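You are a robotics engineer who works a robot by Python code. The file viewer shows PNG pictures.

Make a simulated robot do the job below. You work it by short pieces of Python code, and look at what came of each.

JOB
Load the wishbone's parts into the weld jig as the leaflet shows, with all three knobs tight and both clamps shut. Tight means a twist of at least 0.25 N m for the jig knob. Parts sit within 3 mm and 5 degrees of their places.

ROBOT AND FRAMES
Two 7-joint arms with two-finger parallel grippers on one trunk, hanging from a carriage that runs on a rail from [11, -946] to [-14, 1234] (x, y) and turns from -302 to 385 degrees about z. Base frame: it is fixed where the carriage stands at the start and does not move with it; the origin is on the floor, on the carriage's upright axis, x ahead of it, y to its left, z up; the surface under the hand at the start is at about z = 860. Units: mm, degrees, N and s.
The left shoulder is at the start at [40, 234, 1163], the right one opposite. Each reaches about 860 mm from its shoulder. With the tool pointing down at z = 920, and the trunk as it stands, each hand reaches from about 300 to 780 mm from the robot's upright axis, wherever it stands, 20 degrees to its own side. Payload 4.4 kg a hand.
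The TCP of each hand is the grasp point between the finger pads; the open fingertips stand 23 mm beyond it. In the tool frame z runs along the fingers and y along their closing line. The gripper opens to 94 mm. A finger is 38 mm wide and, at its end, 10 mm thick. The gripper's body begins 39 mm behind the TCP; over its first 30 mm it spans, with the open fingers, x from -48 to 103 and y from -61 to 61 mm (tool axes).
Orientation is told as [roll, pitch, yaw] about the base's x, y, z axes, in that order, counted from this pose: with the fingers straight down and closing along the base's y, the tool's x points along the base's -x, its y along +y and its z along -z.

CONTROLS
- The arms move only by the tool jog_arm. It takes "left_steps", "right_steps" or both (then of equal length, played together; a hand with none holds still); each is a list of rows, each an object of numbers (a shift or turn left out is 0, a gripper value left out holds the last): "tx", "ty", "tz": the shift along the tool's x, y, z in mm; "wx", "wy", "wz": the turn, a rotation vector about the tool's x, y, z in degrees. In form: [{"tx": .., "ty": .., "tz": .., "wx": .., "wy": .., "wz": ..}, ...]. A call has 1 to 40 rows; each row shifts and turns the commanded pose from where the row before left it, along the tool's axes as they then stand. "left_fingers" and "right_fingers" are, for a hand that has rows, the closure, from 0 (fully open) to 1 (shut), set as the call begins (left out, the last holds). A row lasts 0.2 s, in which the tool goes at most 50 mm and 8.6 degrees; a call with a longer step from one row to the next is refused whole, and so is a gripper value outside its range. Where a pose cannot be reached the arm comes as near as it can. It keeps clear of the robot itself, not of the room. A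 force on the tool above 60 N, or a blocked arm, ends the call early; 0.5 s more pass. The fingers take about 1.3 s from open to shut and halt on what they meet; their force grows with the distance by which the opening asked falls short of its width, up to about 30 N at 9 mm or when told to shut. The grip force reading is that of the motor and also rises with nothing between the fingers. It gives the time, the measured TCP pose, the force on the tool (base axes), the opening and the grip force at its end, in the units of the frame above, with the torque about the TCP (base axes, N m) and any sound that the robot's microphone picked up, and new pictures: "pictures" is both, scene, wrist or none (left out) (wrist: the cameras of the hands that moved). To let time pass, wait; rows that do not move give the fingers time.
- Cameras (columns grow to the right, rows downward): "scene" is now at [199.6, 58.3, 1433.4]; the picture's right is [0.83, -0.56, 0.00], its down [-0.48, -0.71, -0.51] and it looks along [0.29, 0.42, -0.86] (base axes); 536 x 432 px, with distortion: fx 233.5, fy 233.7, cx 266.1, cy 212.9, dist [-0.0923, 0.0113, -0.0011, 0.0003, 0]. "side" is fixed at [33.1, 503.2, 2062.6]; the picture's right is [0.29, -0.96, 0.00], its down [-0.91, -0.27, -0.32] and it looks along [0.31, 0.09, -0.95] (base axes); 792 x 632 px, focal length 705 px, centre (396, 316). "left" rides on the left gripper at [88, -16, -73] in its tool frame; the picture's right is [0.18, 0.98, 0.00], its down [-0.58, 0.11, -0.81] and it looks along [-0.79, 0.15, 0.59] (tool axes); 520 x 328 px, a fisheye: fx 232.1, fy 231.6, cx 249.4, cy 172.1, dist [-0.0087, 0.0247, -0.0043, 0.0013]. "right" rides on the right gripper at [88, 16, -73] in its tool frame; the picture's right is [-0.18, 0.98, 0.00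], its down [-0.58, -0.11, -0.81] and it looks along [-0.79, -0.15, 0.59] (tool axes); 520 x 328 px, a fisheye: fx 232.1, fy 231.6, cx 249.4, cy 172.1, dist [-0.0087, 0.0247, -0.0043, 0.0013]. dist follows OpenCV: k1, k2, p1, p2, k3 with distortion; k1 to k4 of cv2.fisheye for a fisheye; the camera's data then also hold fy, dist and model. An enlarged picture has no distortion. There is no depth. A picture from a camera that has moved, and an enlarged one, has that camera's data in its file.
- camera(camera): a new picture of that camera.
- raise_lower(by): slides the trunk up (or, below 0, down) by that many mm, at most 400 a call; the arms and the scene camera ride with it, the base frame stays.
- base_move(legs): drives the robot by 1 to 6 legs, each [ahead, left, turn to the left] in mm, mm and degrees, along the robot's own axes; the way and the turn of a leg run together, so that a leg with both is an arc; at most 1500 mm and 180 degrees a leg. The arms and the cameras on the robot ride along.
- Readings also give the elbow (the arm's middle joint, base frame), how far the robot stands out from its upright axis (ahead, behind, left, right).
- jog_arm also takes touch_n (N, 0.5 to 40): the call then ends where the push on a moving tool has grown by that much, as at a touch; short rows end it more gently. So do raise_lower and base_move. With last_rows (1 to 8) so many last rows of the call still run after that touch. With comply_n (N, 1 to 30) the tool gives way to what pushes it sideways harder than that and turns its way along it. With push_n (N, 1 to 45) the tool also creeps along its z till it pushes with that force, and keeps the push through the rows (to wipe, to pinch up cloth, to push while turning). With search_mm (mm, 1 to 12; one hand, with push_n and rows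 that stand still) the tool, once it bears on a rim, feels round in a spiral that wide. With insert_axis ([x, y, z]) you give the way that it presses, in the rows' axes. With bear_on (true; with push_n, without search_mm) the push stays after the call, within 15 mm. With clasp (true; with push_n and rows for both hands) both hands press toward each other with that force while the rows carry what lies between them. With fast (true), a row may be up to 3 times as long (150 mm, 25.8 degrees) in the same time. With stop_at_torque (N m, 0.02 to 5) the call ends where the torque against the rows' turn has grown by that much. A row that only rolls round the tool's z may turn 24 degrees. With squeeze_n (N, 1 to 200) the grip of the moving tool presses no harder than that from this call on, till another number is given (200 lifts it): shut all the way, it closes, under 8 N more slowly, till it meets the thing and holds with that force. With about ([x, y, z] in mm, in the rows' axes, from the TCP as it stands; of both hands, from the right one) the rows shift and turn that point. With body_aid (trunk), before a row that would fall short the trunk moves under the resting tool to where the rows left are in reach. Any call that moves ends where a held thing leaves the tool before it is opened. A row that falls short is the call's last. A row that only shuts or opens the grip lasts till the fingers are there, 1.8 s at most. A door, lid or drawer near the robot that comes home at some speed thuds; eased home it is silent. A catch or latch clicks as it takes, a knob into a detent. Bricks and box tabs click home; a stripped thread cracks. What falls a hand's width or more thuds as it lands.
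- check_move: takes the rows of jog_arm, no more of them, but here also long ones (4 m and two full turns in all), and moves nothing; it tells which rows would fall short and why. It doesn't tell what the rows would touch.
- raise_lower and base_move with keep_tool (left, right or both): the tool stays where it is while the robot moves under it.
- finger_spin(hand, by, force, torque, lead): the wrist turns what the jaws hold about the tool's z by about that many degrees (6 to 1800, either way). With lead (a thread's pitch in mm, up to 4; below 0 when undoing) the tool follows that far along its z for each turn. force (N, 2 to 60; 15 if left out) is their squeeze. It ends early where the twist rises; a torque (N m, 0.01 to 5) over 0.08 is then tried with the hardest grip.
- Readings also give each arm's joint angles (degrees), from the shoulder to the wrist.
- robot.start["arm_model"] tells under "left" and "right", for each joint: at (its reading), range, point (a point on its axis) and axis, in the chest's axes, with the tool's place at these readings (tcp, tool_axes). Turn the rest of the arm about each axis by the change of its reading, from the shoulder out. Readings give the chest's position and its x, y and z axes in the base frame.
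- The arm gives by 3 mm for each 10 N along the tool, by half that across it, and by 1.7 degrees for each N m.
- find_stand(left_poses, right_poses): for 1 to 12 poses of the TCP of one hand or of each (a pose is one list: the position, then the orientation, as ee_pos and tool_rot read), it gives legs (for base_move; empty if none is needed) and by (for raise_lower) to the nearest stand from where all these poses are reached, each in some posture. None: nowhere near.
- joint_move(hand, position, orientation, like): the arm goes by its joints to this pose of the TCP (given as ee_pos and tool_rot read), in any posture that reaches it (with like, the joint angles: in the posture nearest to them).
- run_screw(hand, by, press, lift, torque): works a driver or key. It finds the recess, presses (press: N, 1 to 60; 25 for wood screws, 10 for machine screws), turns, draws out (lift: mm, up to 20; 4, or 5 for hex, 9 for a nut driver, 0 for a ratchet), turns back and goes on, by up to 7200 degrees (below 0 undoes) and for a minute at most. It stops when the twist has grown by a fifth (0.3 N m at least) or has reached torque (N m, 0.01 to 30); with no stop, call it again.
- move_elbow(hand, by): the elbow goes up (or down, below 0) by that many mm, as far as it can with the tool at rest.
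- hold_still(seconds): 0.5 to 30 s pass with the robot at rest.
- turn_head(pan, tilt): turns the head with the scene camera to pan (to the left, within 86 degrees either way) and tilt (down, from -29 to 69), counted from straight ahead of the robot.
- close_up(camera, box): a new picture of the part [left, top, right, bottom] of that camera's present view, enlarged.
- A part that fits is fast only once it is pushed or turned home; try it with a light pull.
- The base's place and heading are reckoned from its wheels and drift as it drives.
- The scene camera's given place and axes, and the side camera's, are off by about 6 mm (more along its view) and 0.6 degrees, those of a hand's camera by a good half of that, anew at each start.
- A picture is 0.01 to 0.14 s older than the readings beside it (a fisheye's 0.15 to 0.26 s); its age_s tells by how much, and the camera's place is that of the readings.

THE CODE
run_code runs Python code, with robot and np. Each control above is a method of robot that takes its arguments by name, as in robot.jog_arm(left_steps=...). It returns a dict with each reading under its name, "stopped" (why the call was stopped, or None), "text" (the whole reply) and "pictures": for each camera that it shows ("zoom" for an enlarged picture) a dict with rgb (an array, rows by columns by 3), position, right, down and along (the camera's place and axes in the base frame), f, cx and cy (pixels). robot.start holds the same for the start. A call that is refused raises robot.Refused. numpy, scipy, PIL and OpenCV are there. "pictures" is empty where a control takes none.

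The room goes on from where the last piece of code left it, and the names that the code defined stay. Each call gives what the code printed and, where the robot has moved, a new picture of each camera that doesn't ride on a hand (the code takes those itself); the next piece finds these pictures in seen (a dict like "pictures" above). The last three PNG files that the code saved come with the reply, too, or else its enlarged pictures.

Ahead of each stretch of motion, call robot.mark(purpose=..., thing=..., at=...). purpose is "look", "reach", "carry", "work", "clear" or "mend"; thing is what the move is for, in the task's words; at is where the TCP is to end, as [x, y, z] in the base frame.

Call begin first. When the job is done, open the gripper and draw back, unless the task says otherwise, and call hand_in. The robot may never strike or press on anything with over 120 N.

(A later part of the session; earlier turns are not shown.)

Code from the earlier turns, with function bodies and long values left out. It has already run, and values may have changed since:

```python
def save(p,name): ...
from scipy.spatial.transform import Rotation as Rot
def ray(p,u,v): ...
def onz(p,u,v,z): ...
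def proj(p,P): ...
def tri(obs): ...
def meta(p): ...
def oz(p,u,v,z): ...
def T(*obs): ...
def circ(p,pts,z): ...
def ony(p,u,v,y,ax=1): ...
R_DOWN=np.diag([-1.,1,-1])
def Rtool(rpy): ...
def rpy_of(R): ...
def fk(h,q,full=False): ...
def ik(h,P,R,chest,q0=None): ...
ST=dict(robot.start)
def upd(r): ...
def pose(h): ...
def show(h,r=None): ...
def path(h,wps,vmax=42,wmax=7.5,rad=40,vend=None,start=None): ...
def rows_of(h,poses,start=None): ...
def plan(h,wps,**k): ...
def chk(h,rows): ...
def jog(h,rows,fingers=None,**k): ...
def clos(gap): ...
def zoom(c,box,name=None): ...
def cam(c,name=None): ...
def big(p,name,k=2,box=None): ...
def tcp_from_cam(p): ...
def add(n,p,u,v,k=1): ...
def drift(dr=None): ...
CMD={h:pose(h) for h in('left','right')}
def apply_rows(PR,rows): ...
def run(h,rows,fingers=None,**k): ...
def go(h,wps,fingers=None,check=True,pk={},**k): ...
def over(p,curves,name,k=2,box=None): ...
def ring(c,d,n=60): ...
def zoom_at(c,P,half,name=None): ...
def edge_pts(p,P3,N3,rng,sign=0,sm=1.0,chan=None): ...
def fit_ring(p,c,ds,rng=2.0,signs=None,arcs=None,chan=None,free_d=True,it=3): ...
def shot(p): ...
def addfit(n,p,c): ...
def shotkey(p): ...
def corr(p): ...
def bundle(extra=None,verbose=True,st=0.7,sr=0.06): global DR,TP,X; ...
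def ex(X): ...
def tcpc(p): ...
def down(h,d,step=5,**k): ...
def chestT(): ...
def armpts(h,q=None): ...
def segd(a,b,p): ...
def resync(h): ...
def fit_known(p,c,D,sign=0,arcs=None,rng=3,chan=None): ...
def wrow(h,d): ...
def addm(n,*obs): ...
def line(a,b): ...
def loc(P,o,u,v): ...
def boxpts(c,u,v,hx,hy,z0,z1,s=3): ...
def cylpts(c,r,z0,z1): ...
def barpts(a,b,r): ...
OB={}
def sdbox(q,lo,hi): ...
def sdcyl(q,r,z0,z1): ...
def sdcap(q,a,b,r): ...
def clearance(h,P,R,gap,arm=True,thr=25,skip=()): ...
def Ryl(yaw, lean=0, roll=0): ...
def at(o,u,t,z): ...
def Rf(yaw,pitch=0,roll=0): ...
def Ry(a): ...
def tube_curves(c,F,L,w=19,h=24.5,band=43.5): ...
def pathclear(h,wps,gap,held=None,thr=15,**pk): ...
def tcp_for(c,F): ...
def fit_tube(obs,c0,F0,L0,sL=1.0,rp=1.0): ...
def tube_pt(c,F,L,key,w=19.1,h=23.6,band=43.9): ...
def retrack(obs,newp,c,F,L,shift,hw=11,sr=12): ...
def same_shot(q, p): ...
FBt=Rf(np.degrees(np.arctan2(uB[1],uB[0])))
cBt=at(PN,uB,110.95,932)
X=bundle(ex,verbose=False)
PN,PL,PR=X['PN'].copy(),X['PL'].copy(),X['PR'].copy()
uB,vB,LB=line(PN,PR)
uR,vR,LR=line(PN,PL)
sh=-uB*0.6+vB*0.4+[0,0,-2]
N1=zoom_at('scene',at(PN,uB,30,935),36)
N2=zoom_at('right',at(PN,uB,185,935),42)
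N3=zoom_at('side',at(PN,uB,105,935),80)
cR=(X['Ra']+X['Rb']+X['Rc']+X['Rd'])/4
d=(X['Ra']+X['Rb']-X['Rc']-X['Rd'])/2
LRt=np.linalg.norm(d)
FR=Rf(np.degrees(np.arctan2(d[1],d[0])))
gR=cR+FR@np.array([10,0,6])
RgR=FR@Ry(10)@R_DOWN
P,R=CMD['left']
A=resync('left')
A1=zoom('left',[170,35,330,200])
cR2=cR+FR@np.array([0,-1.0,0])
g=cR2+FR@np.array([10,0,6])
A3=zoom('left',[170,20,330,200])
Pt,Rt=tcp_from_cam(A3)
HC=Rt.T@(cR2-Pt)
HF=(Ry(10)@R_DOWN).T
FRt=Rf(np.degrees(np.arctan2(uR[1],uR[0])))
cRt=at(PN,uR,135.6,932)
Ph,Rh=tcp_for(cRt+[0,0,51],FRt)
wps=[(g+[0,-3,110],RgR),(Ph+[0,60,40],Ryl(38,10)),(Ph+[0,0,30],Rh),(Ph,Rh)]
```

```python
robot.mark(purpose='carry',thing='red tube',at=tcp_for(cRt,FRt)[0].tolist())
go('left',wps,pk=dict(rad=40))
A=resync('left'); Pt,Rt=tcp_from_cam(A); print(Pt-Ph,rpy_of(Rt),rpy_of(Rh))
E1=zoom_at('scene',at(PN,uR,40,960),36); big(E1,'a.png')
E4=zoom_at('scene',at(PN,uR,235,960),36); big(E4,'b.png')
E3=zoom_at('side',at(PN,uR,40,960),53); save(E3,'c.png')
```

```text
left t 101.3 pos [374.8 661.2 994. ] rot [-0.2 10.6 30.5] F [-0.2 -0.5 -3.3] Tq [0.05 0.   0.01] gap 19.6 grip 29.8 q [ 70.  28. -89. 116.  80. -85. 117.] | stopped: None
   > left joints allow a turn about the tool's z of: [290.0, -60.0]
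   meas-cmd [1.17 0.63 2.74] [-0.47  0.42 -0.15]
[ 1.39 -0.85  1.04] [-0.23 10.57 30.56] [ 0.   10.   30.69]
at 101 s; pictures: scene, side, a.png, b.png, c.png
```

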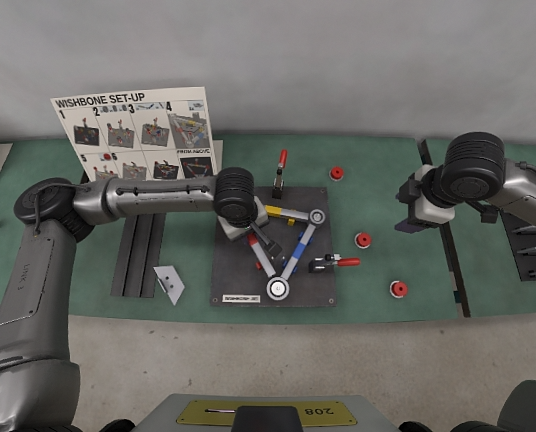

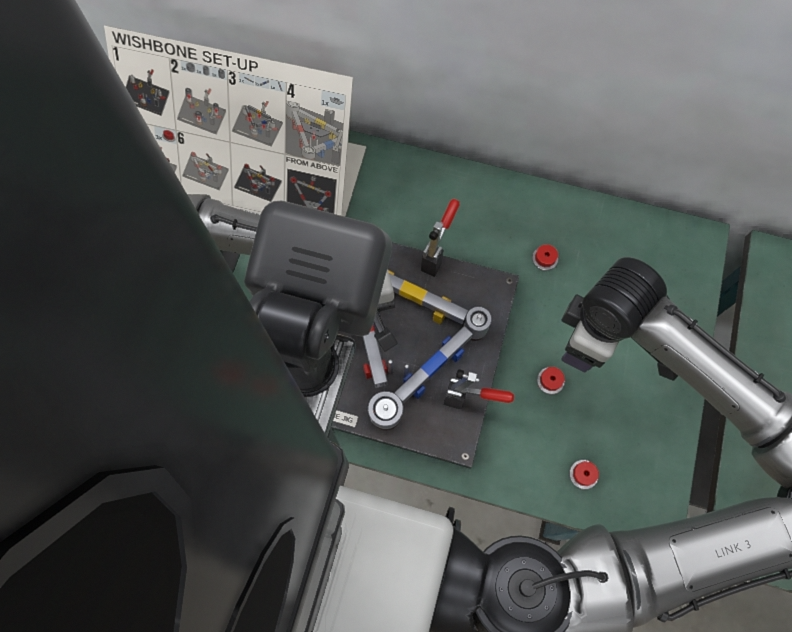

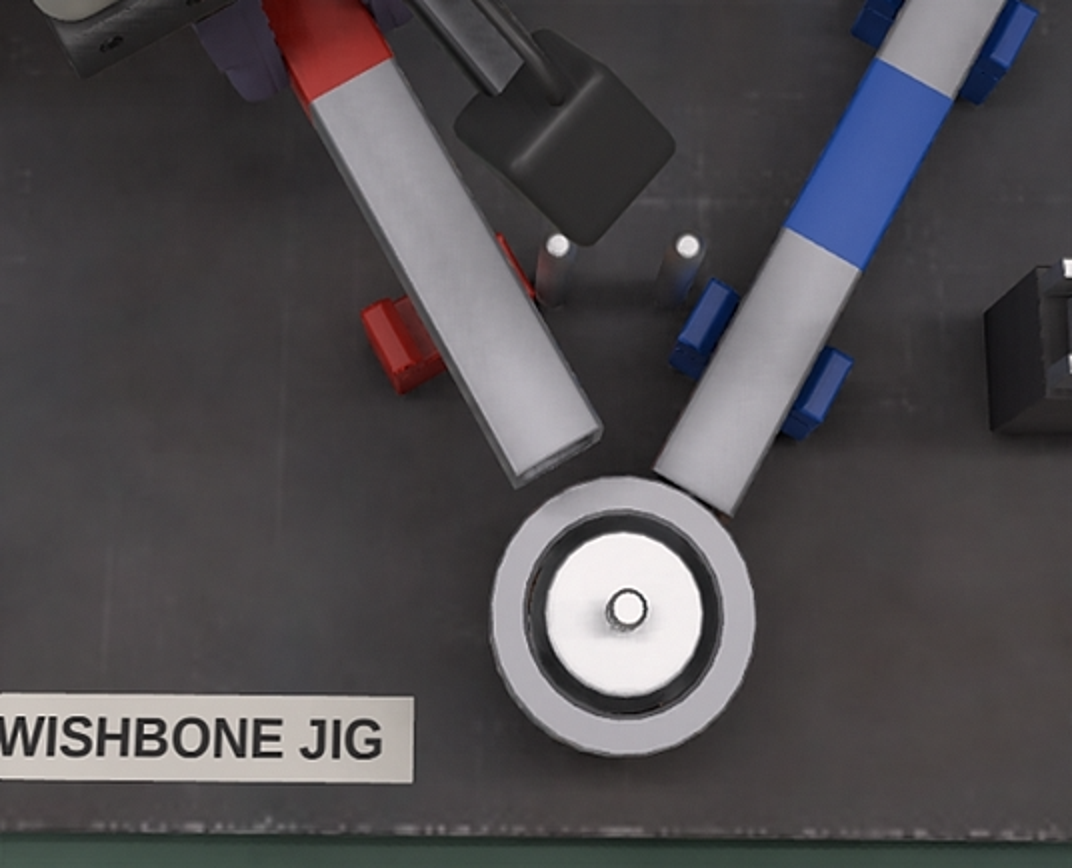

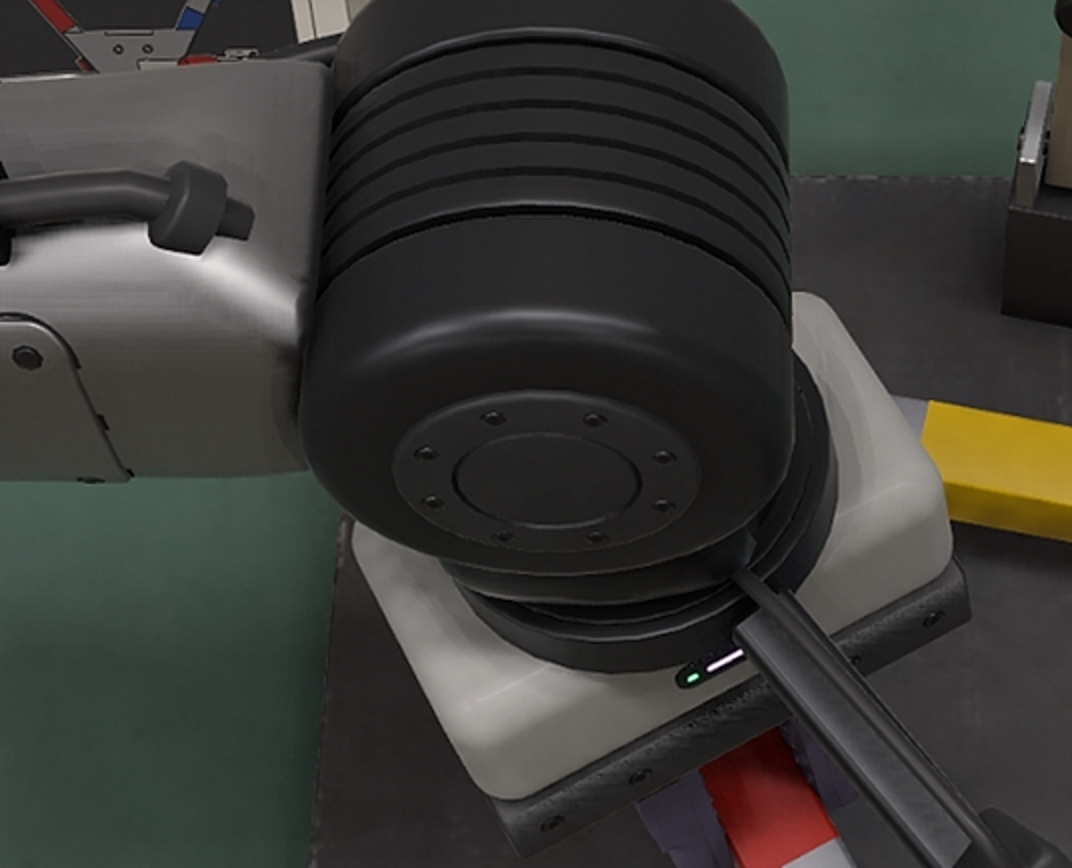

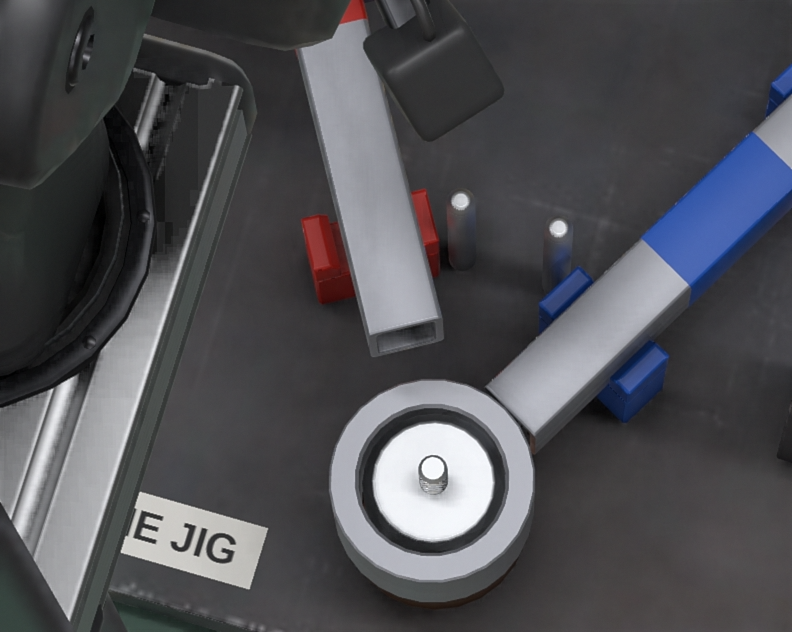

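```python
add('PN',E1,628.5,607,2); add('pinL',E1,558,244,2); add('pinR',E1,687,245.5,2); add('PN',E3,433,467); add('pinL',E3,461,201); add('pinR',E3,559,228)
X=bundle(ex,verbose=False); PN,PL,PR=X['PN'].copy(),X['PL'].copy(),X['PR'].copy(); uB,vB,LB=line(PN,PR); uR,vR,LR=line(PN,PL); uY,vY,LY=line(PL,PR); print(PN,PL,PR,LR)
obs=[(E1,519,474,2,(-1,1,0)),(E1,602,425,2,(-1,-1,0)),(E1,514,490,2,(-1,1,1)),(E1,312,101,2,(-.5,1,0)),(E1,393,57,2,(-.5,-1,0)),
(E3,369,334,1,(-1,1,0)),(E3,442,317,1,(-1,-1,0)),(E3,371,358,1,(-1,1,1)),(E3,444,341,1,(-1,-1,1)),(E3,368,19,1,(-.5,-1,0))]
ct,Ft,Lt=fit_tube(obs,Pt+Rt@HC,Rt@HF,213.2,0.3)
print('centre',loc(ct,PN,uR,vR),'ends',loc(ct-Ft[:,0]*Lt/2,PN,uR,vR),loc(ct+Ft[:,0]*Lt/2,PN,uR,vR), 'from hand',loc(Pt+Rt@HC,PN,uR,vR),Rot.from_matrix(Rt@HF).as_euler('ZYX',degrees=True))
for p in (E1,E3): r_=fit_ring(p,[PN[0],PN[1],935],[56],1.2,[-1]); print(loc(r_[0],PN,uR,vR),r_[1:])
E2=zoom_at('right',at(PN,uR,215,955),40); over(E2,tube_curves(ct,Ft,Lt,19.1,23.6,43.9)+[ring([PL[0],PL[1],950],52)],'a.png')
```

```text
[249.32 586.75 949.62] [481.06 724.31 964.06] [436.7  481.75 958.76] 269.48658745919124
tube [368.36 656.12 983.14  30.53   1.36   0.58 213.25  19.38  24.27  43.45] [0.5 0.1 0.2 0.2 0.3 0.2 0.  0.3 0.4 0.1]
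centre [137.8  -1.1 983.1] ends [ 31.2  -0.8 985.7] [244.4  -1.4 980.6] from hand [136.2  -1.4 984.1] [30.6   0.57 -0.22]
[ -0.1   0.4 935. ] (array([55.]), 0.05)
[  0.1   0.4 935. ] (array([54.8]), 0.05)
at 101 s; pictures: a.png
```

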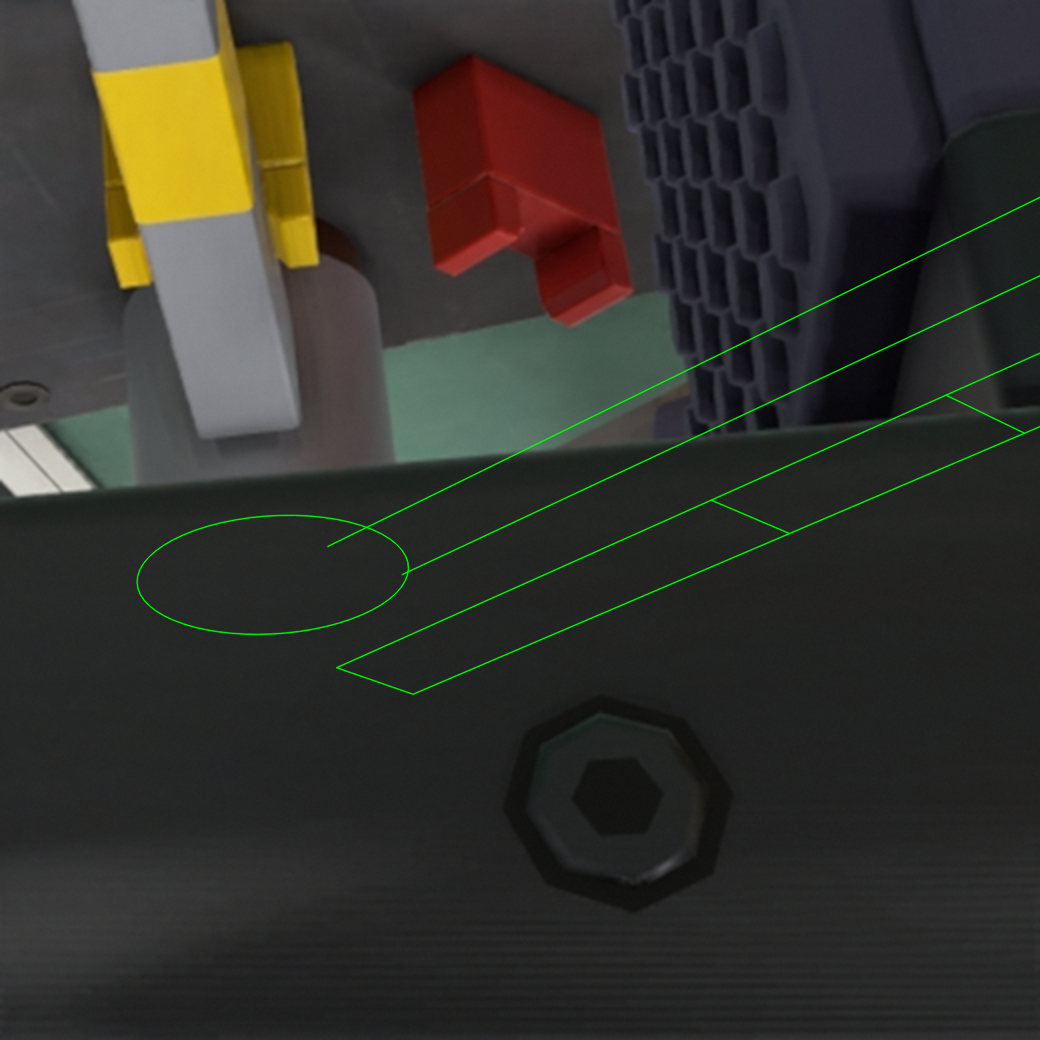

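```python
sh=-uR*2.0+vR*0.9+[0,0,-3]
P,R=CMD['left']; R2_=Rot.from_rotvec(vR*np.radians(-0.7)).as_matrix()@R
go('left',[(P+sh,R2_)],check=False)
N1=zoom_at('scene',at(PN,uR,40,960),36); N3=zoom_at('side',at(PN,uR,40,960),53)
same_shot(N1,E1)
obs2=retrack(obs,{id(E1):N1,id(E3):N3},ct,Ft,Lt,sh,hw=9,sr=14)
ct2,Ft2,Lt2=fit_tube(obs2,ct+sh,FRt,Lt,0.3)
print('centre',loc(ct2,PN,uR,vR),'ends',loc(ct2-Ft2[:,0]*Lt2/2,PN,uR,vR),loc(ct2+Ft2[:,0]*Lt2/2,PN,uR,vR))
for p in (N1,N3): r_=fit_ring(p,[PN[0],PN[1],935],[56],1.2,[-1]); print(loc(r_[0],PN,uR,vR),r_[1:])
for p,n in((N1,'a.png'),(N3,'c.png')): over(p,tube_curves(ct2,Ft2,Lt2,19.1,23.6,43.9),n,1)
```

```text
left t 101.9 pos [372.3 659.4 991.7] rot [ 0.1  9.9 30.5] F [ 1.4  0.3 -3.4] Tq [ 0.02 -0.02  0.01] gap 19.6 grip 29.8 q [ 70.  28. -90. 116.  79. -85. 118.] | stopped: None
   > left joints allow a turn about the tool's z of: [290.0, -60.0]
   meas-cmd [-0.47 -0.57  1.83] [ 0.25  0.15 -0.05]
  cam moved by [-0.1  0.  -0.1]
10 of 10 tracked
tube [366.07 655.88 979.99  30.58  -0.01   0.63 213.22  19.38  24.34  43.7 ] [0.6 0.3 0.6 0.2 0.3 0.3 0.2 0.4 0.6 0.1]
centre [135.7  -0.1 980. ] ends [ 29.1   0.1 980. ] [242.3  -0.4 980. ]
[ -0.3   0.4 935. ] (array([54.9]), 0.05)
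[  0.1   0.4 935. ] (array([54.8]), 0.05)
at 102 s; pictures: scene, side, a.png, c.png
```

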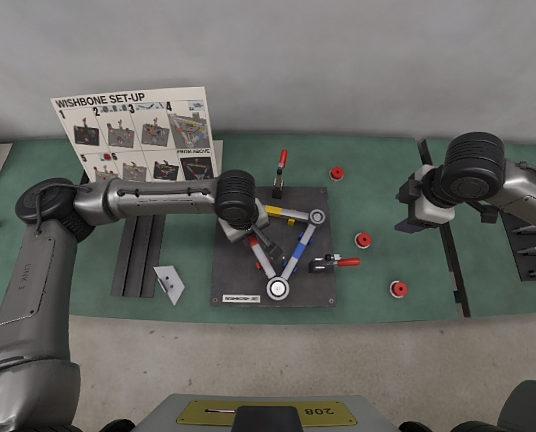

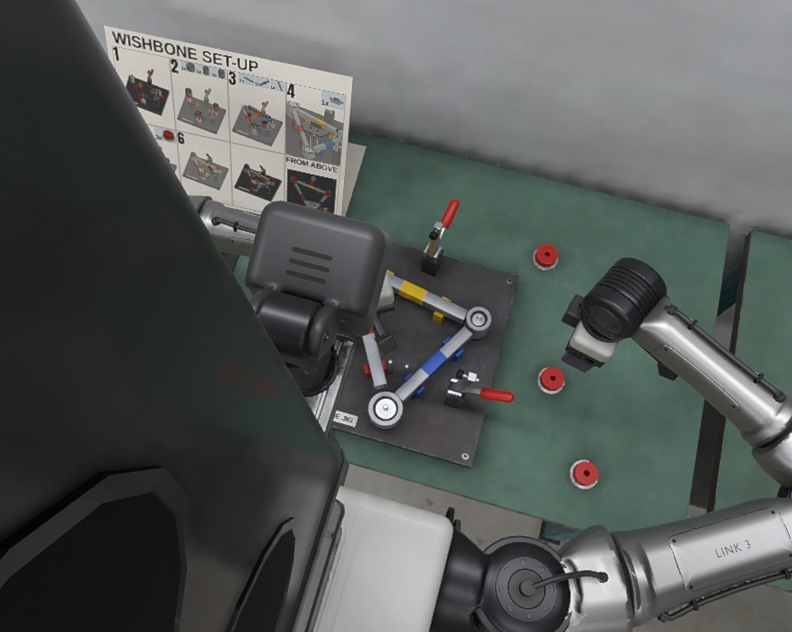

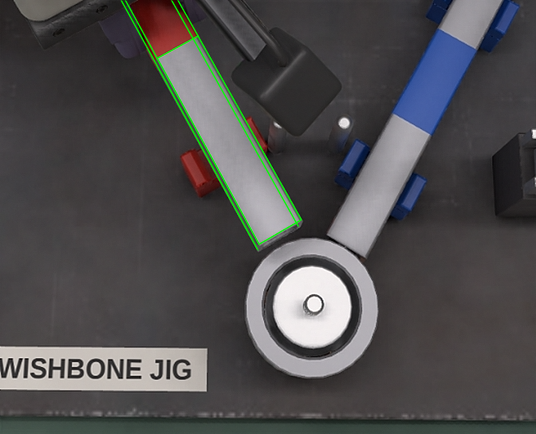

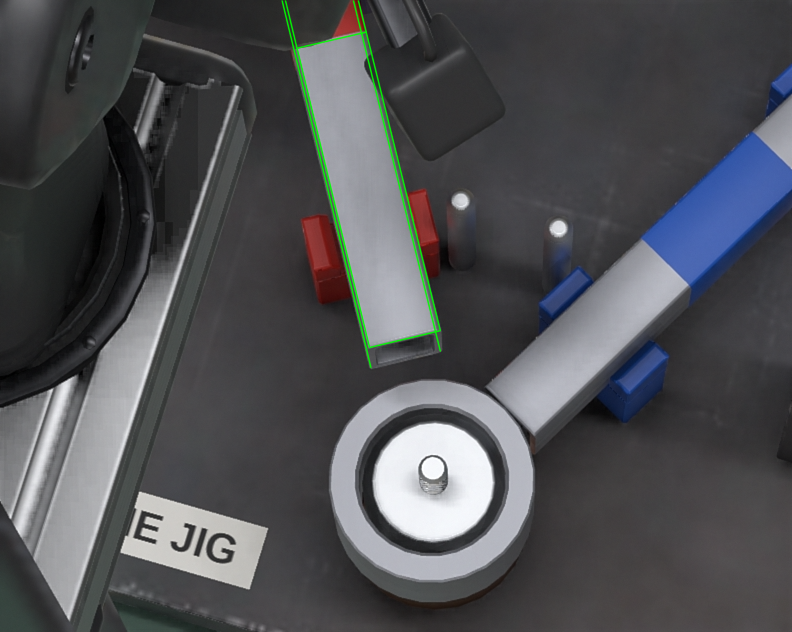

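```python
run('left',[wrow('left',[0,0,-5])]*11,touch_n=5)
N1=zoom_at('scene',at(PN,uR,40,935),36); N2=zoom_at('right',at(PN,uR,215,935),40); N3=zoom_at('side',at(PN,uR,40,935),53)
for p,n in((N1,'a.png'),(N2,'b.png'),(N3,'c.png')): over(p,tube_curves(cRt,FRt,213.2,19.1,23.6,43.9),n,1)
A=resync('left'); print(tcp_from_cam(A)[0],tcp_for(cRt,FRt)[0])
```

```text
left t 104.2 pos [372.6 660.5 957.6] rot [-0.2 10.  30.4] F [-0.3 -1.  -2.2] Tq [ 0.   -0.1  -0.01] gap 19.6 grip 29.9 q [ 67.  28. -92. 114.  75. -83. 116.] | stopped: stopped in row 9 (left hand): the force on the tool changed by as much as was asked; the commanded pose now lies on the row's line, as far along as the tool got
   > left joints allow a turn about the tool's z of: [290.0, -60.0]
   > stopped in row 9 (left hand): the force on the tool changed by as much as was asked; the commanded pose now lies on the row's line, as far along as the tool got
[372.02 660.08 956.62] [373.63 660.57 940.26]
at 104 s; pictures: scene, side, a.png, b.png, c.png
```

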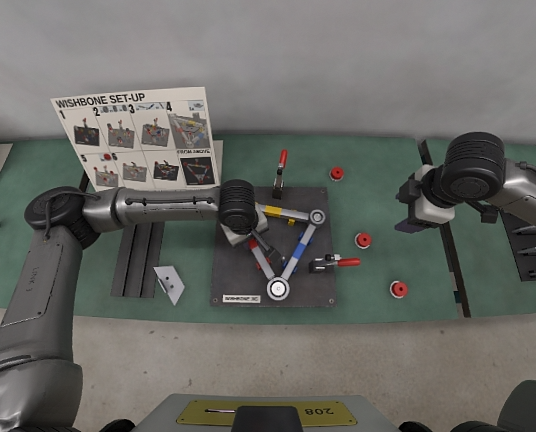

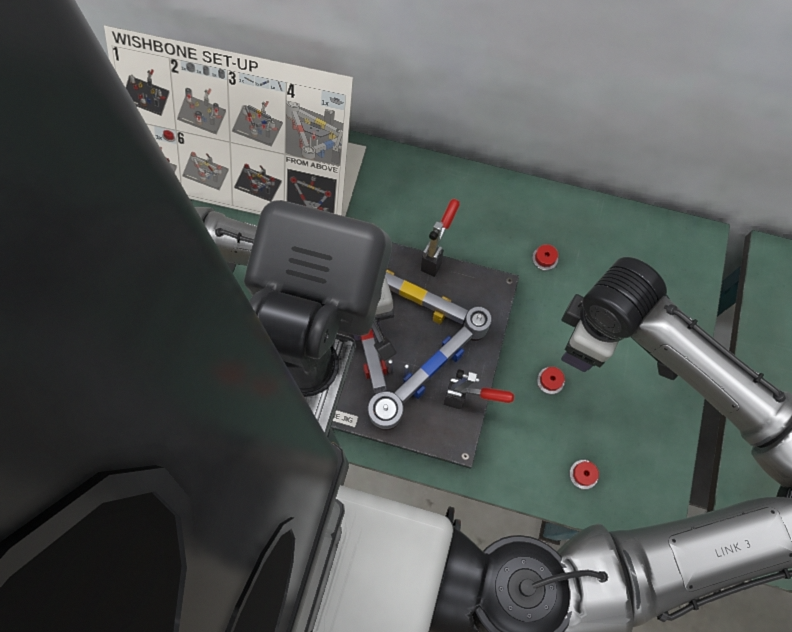

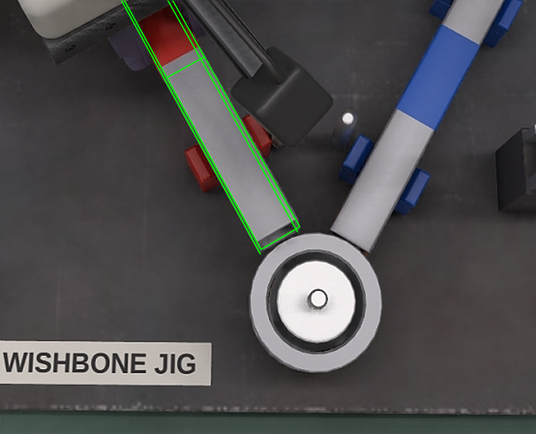

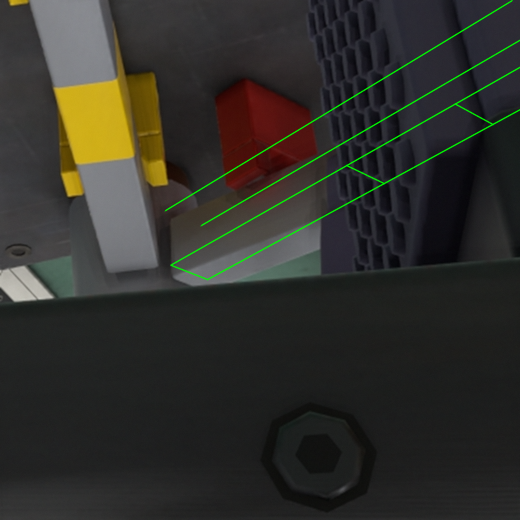

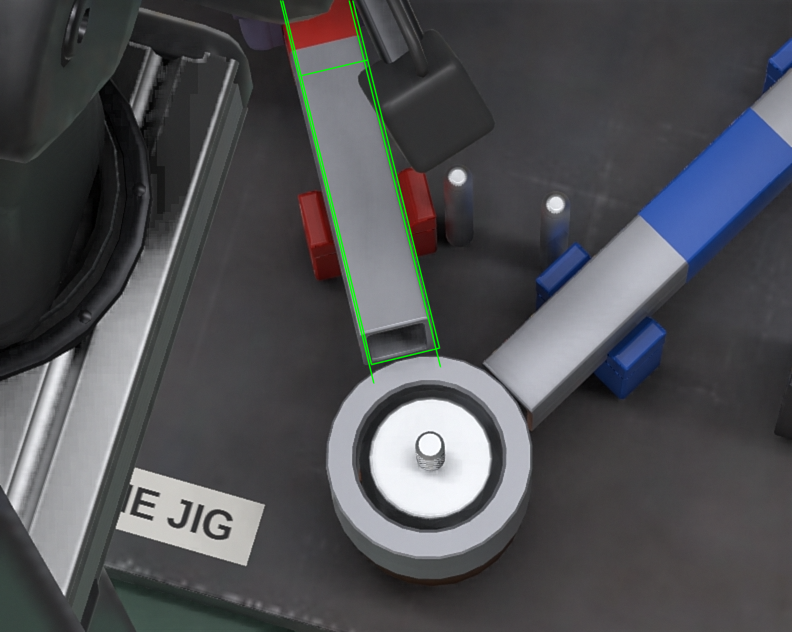

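```python
big(N1,'a.png'); big(N3,'b.png',2,(250,0,620,450)); big(N2,'c.png')
A3=zoom('left',[170,20,330,200]); Pt,Rt=tcp_from_cam(A3)
```

```text
at 104 s; pictures: a.png, b.png, c.png
```

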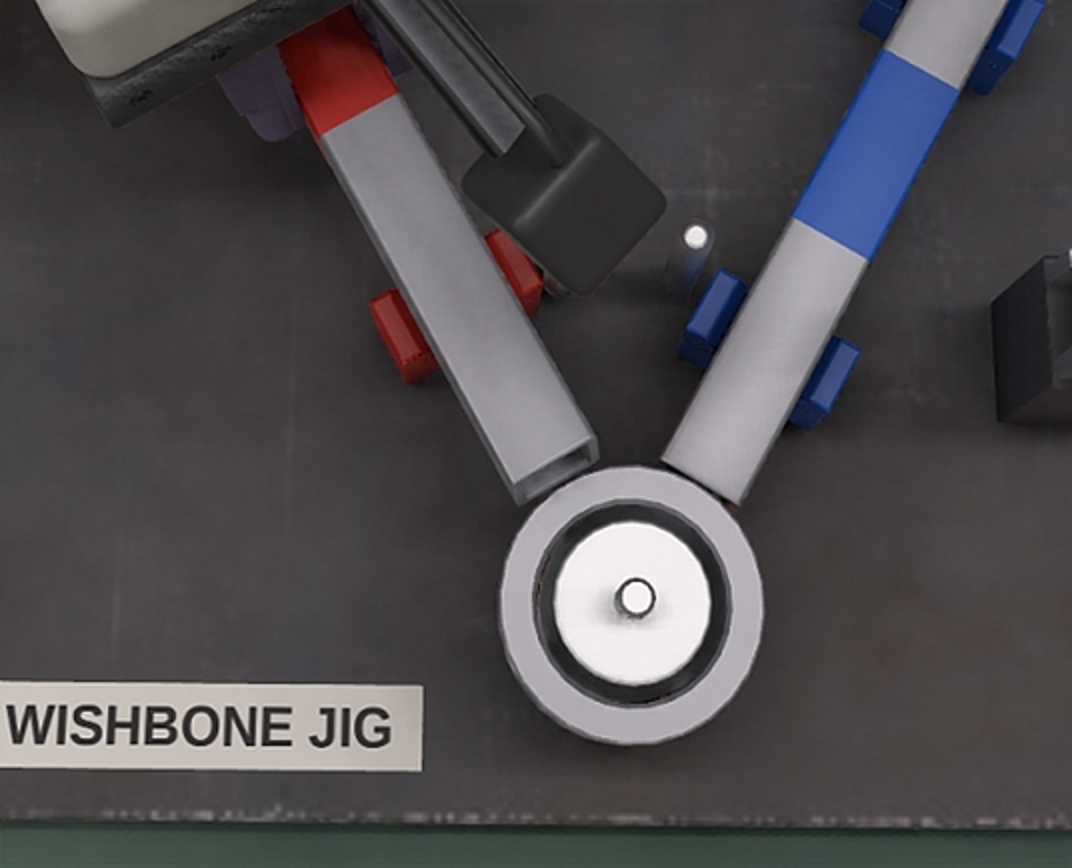

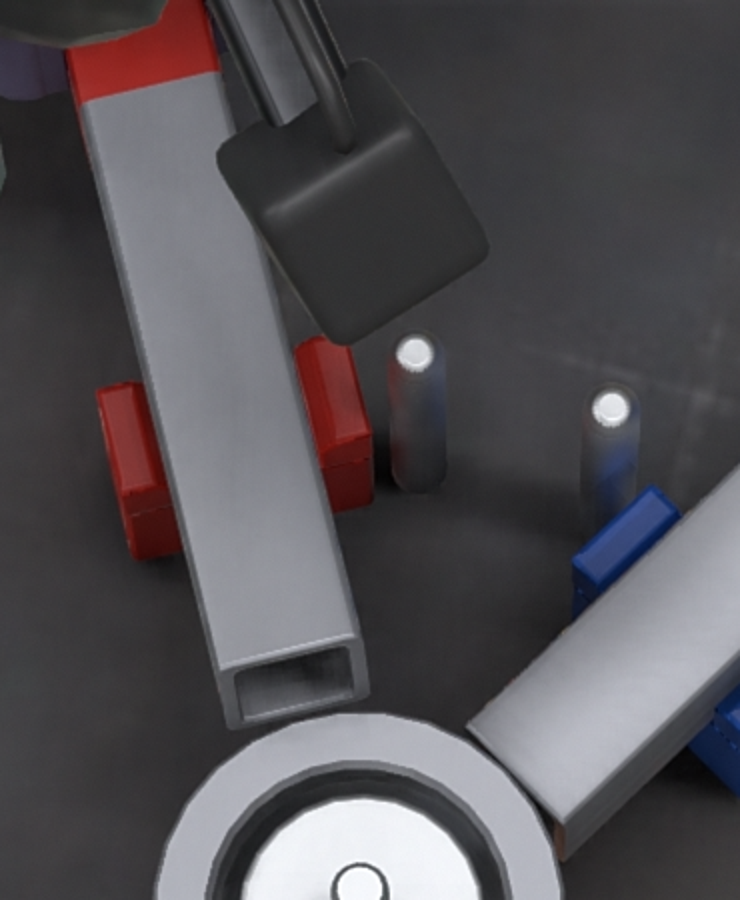

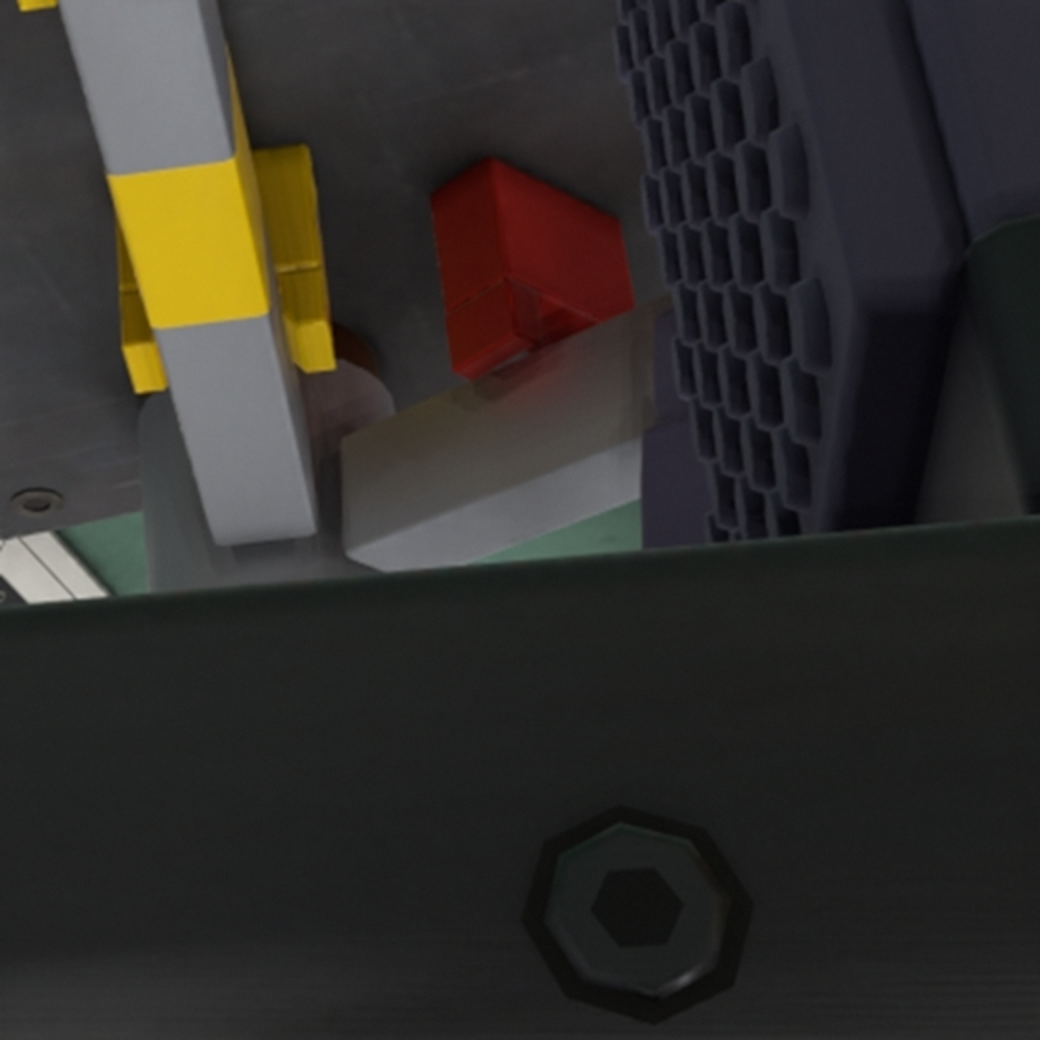

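```python
obs=[(N1,512,484,2,(-1,1,0)),(N1,594,436,2,(-1,-1,0)),(N1,519,506,2,(-1,1,1)),(N1,599,460,2,(-1,-1,1)),(N1,323,135,2,(-.5,1,0)),(N1,400,93,2,(-.5,-1,0)),
(N3,359,335.5,1,(-1,1,0)),(N3,430.5,317,1,(-1,-1,0)),(N3,364,365.5,1,(-1,1,1)),(N3,435.5,348,1,(-1,-1,1)),(N3,291.5,51,1,(-.5,1,0)),(N3,360,35.5,1,(-.5,-1,0)),
(N2,343,436,2,(1,-1,1)),(N2,344,553,2,(1,-1,0))]
ct,Ft,Lt=fit_tube(obs,cRt+[0,0,16],FRt@Ry(6),213.2,0.5)
for a in(-1,1):
    for z in(0,1): print(a,z,loc(tube_pt(ct,Ft,Lt,(a,0,z),h=24.3),PN,uR,vR))
for p in (N1,N3): r_=fit_ring(p,[PN[0],PN[1],935],[56],1.2,[-1]); print(loc(r_[0],PN,uR,vR),r_[1:])
print('tcp',loc(Pt,PN,uR,vR))
over(A3,tube_curves(ct,Ft,Lt,19.3,24.3,43.9),'a.png',1); over(N2,tube_curves(ct,Ft,Lt,19.3,24.3,43.9),'b.png',2)
```

```text
tube [365.85 657.12 950.42  30.16   7.33  -0.66 213.33  19.38  23.82  43.77] [0.2 0.1 0.2 0.1 0.5 0.4 0.2 0.3 0.4 0.2 0.3 0.3 0.  0.1]
-1 0 [ 30.3   2.  964. ]
-1 1 [ 27.2   1.8 939.9]
1 0 [241.9   0.  936.8]
1 1 [238.8  -0.2 912.7]
[ -0.8   0.1 935. ] (array([54.9]), 0.05)
[  0.1   0.4 935. ] (array([54.8]), 0.05)
tcp [142.9   0.4 956.6]
at 104 s; pictures: a.png, b.png
```

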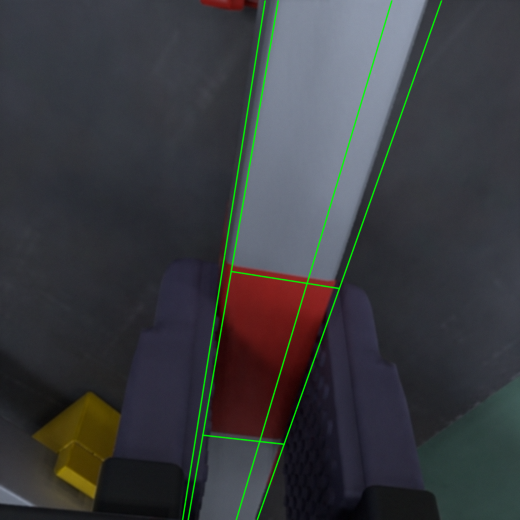

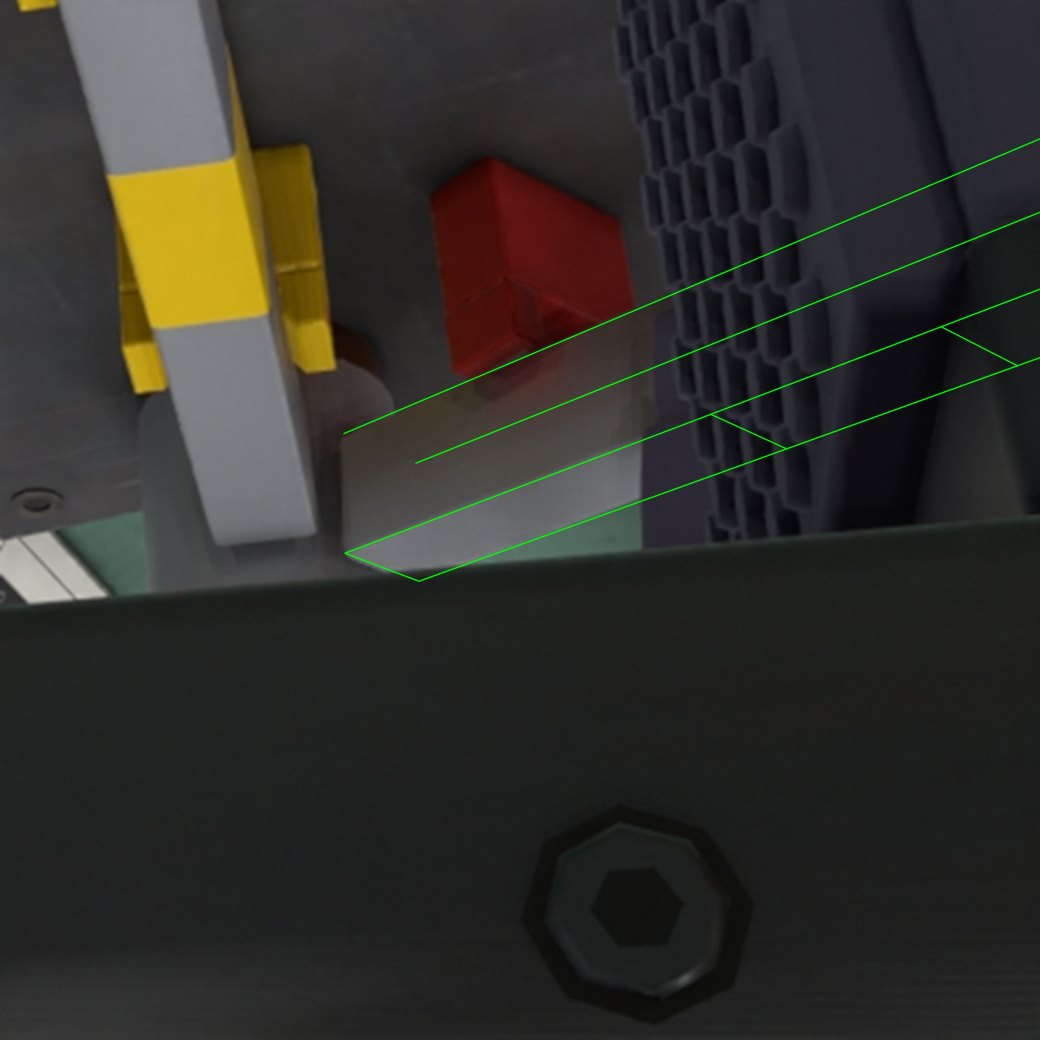

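```python
piv=tube_pt(ct,Ft,Lt,(-1,0,1),h=24.3); P,R=CMD['left']; poses=[]
for i in range(1,5):
    Q=Rot.from_rotvec(vR*np.radians(-6.5*i/4)).as_matrix(); poses.append((piv+Q@(P-piv)+(uR*1.5-vR*0.7+[0,0,0.5])*i/4,Q@R))
robot.mark(purpose='mend',thing='red tube',at=poses[-1][0].tolist())
run('left',rows_of('left',poses,start=CMD['left']))
N1=zoom_at('scene',at(PN,uR,40,935),36); N2=zoom_at('right',at(PN,uR,215,935),40); N3=zoom_at('side',at(PN,uR,40,935),53)
big(N1,'a.png'); big(N3,'b.png',2,(250,0,620,450)); big(N2,'c.png')
```

```text
left t 105.5 pos [372.4 659.8 968.3] rot [-0.2  3.1 30.9] F [-0.1 -1.9 -2.1] Tq [ 0.   -0.02 -0.02] gap 19.6 grip 29.9 q [ 69.  26. -93. 117.  70. -86. 121.] | stopped: None
   > left joints allow a turn about the tool's z of: [300.0, -60.0]
   meas-cmd [ 0.84  0.78 -2.17] [ 0.18 -0.36  0.5 ]
at 105 s; pictures: scene, side, a.png, b.png, c.png
```

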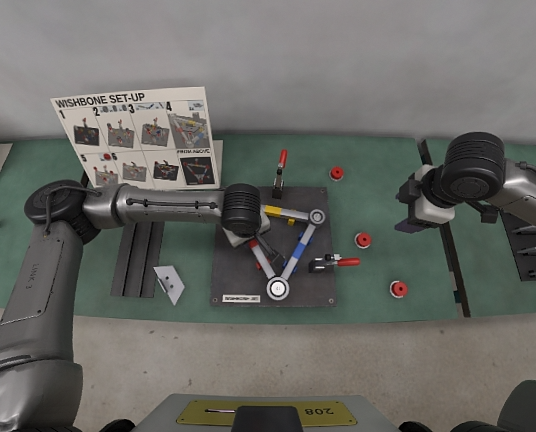

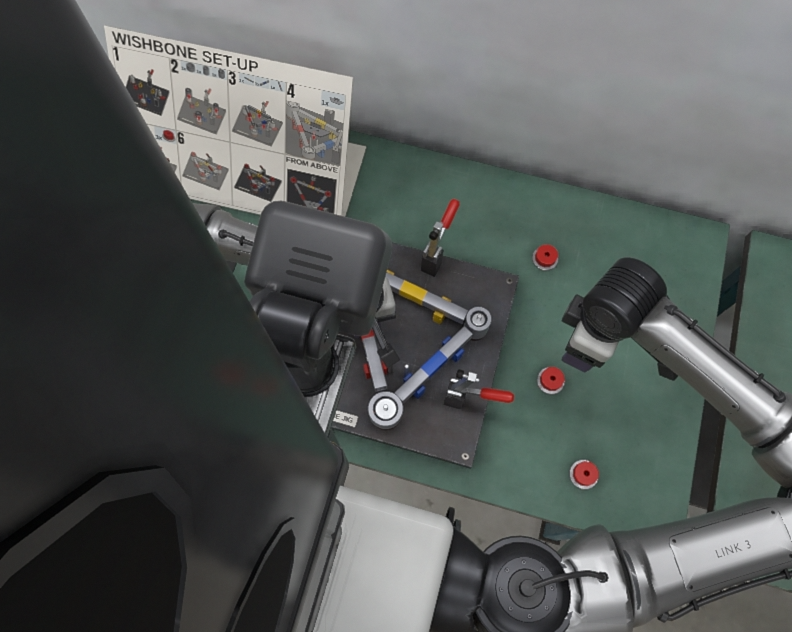

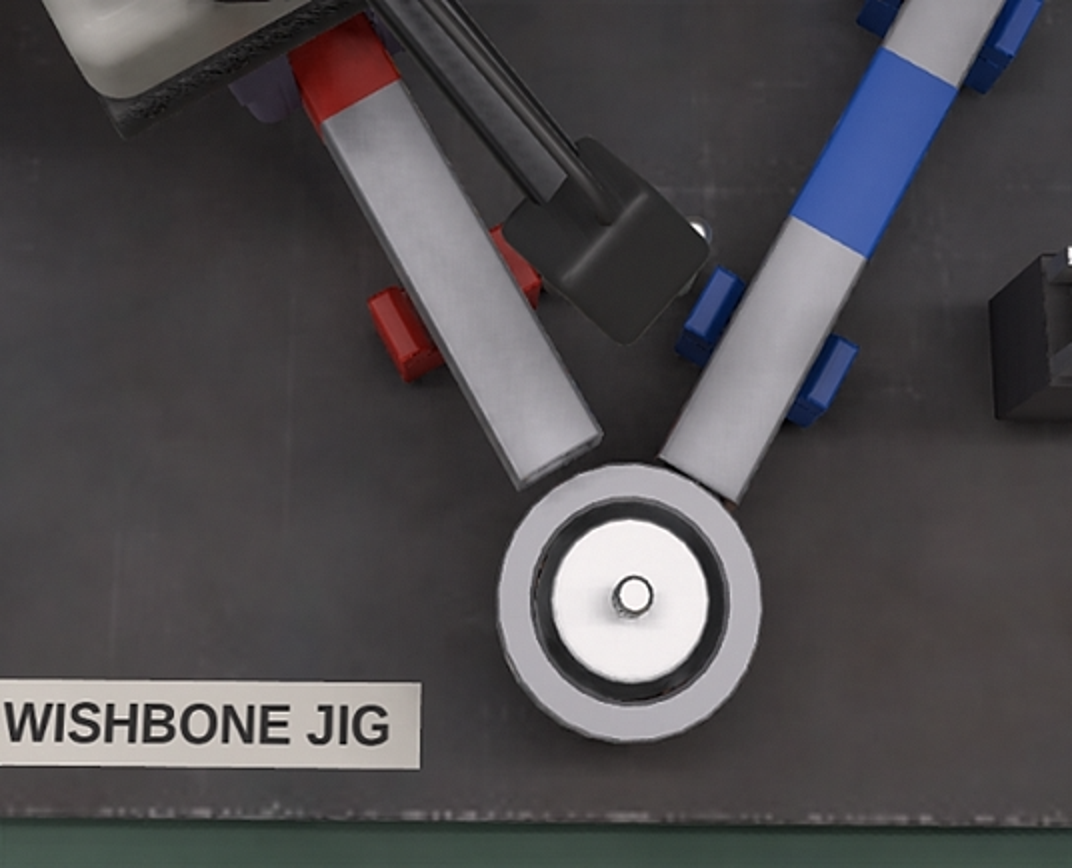

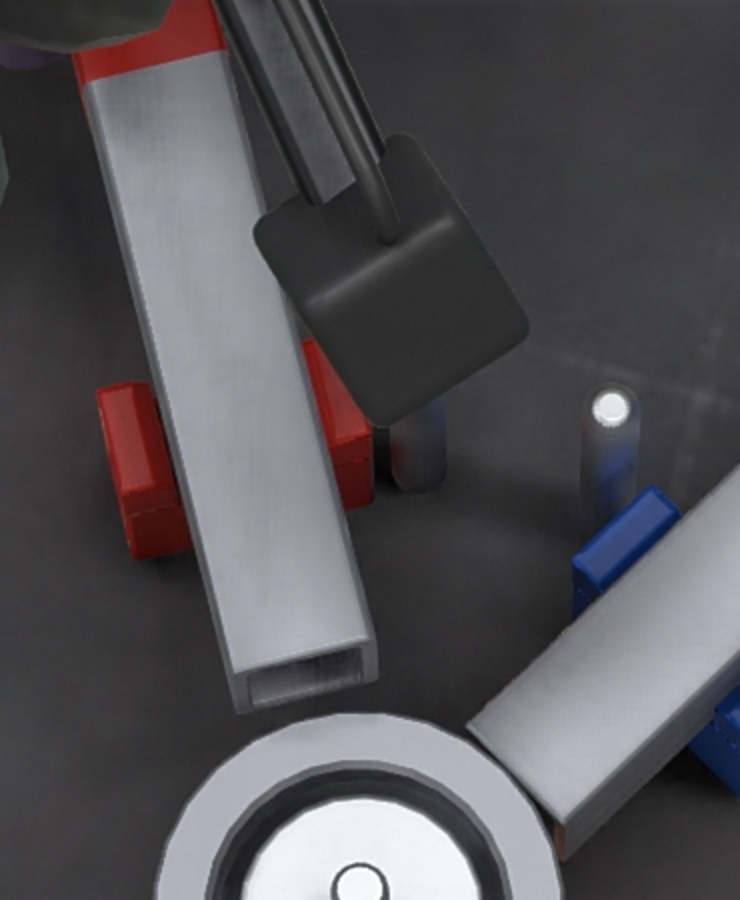

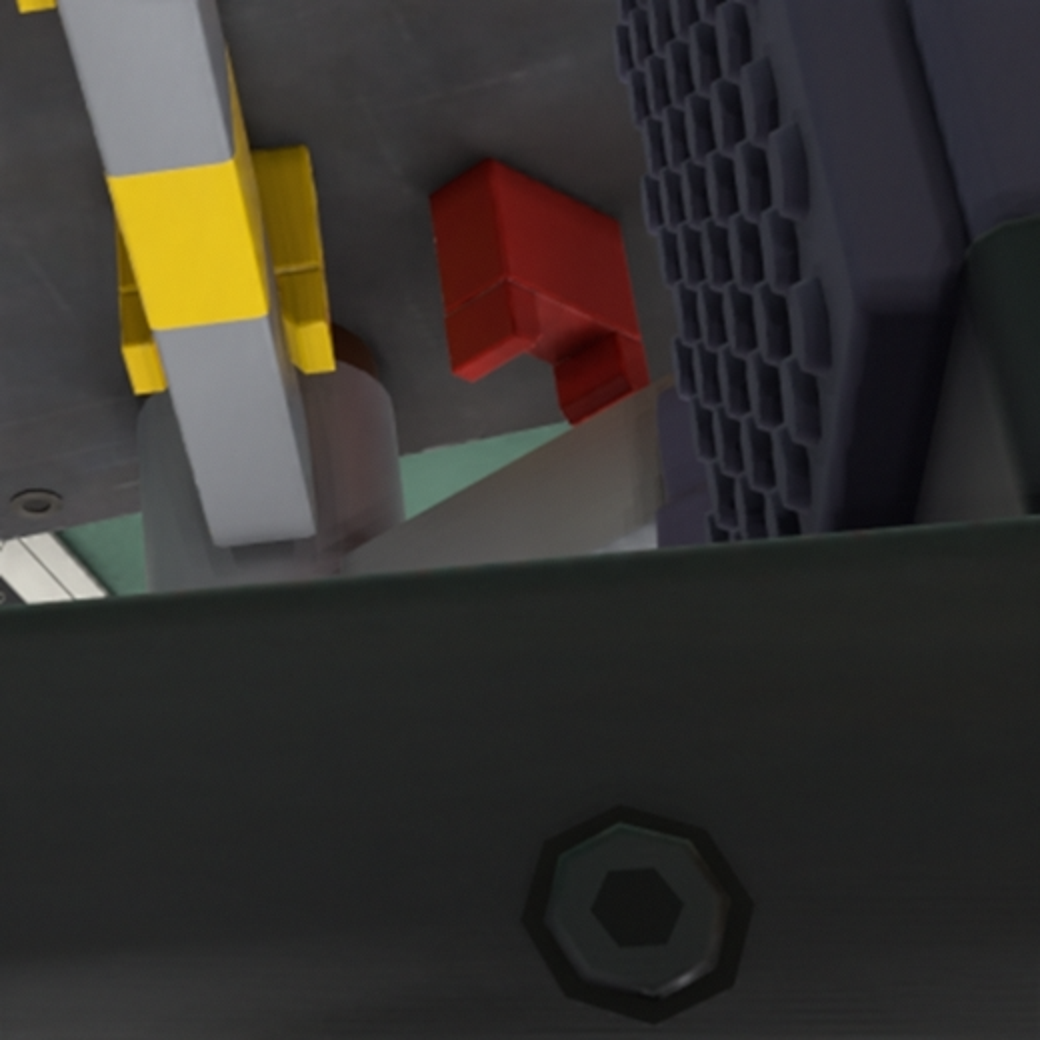

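```python
obs=[(N1,521,480,2,(-1,1,0)),(N1,603,433,2,(-1,-1,0)),(N1,518,492,2,(-1,1,1)),(N1,321,123,2,(-.5,1,0)),(N1,400,79,2,(-.5,-1,0)),
(N3,250+232/2,675/2,1,(-1,1,0)),(N3,250+376/2,639/2,1,(-1,-1,0)),(N3,250+235/2,715/2,1,(-1,1,1)),(N3,250+378/2,680/2,1,(-1,-1,1)),(N3,250+88/2,82/2,1,(-.5,1,0)),(N3,250+226/2,50/2,1,(-.5,-1,0)),
(N2,338,566,2,(1,-1,1))]
ct,Ft,Lt=fit_tube(obs,cRt+[0,0,30],FRt,213.2,0.5)
for a in(-1,1): print(a,loc(tube_pt(ct,Ft,Lt,(a,0,1),h=24.3),PN,uR,vR))
robot.mark(purpose='carry',thing='red tube',at=[372,660,939])
run('left',[wrow('left',-uR*0.4+[0,0,-3])]+[wrow('left',[0,0,-4])]*8,touch_n=3.5)
N1=zoom_at('scene',at(PN,uR,40,935),36); N2=zoom_at('right',at(PN,uR,215,935),40); N3=zoom_at('side',at(PN,uR,40,935),53)
for p,n in((N1,'a.png'),(N2,'b.png'),(N3,'c.png')): over(p,tube_curves(cRt,FRt,213.2,19.1,23.6,43.9),n,1)
```

```text
tube [366.58 656.93 961.67  30.82  -0.4    0.07 213.52  19.54  23.99  43.85] [0.3 0.1 0.2 0.3 0.5 0.1 0.3 0.3 0.2 0.3 0.  0.3]
-1 [ 30.1   0.3 936.6]
1 [243.6   0.8 938.1]
left t 107.5 pos [370.5 661.1 949. ] rot [-0.3  3.1 30.8] F [ 0.1 -1.3 -3. ] Tq [ 0.01 -0.02 -0.04] gap 19.6 grip 29.6 q [ 67.  26. -94. 116.  68. -85. 120.] | stopped: stopped in row 7 (left hand): the force on the tool changed by as much as was asked; the commanded pose now lies on the row's line, as far along as the tool got
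   > left joints allow a turn about the tool's z of: [300.0, -70.0]
   > stopped in row 7 (left hand): the force on the tool changed by as much as was asked; the commanded pose now lies on the row's line, as far along as the tool got
at 107 s; pictures: scene, side, a.png, b.png, c.png
```

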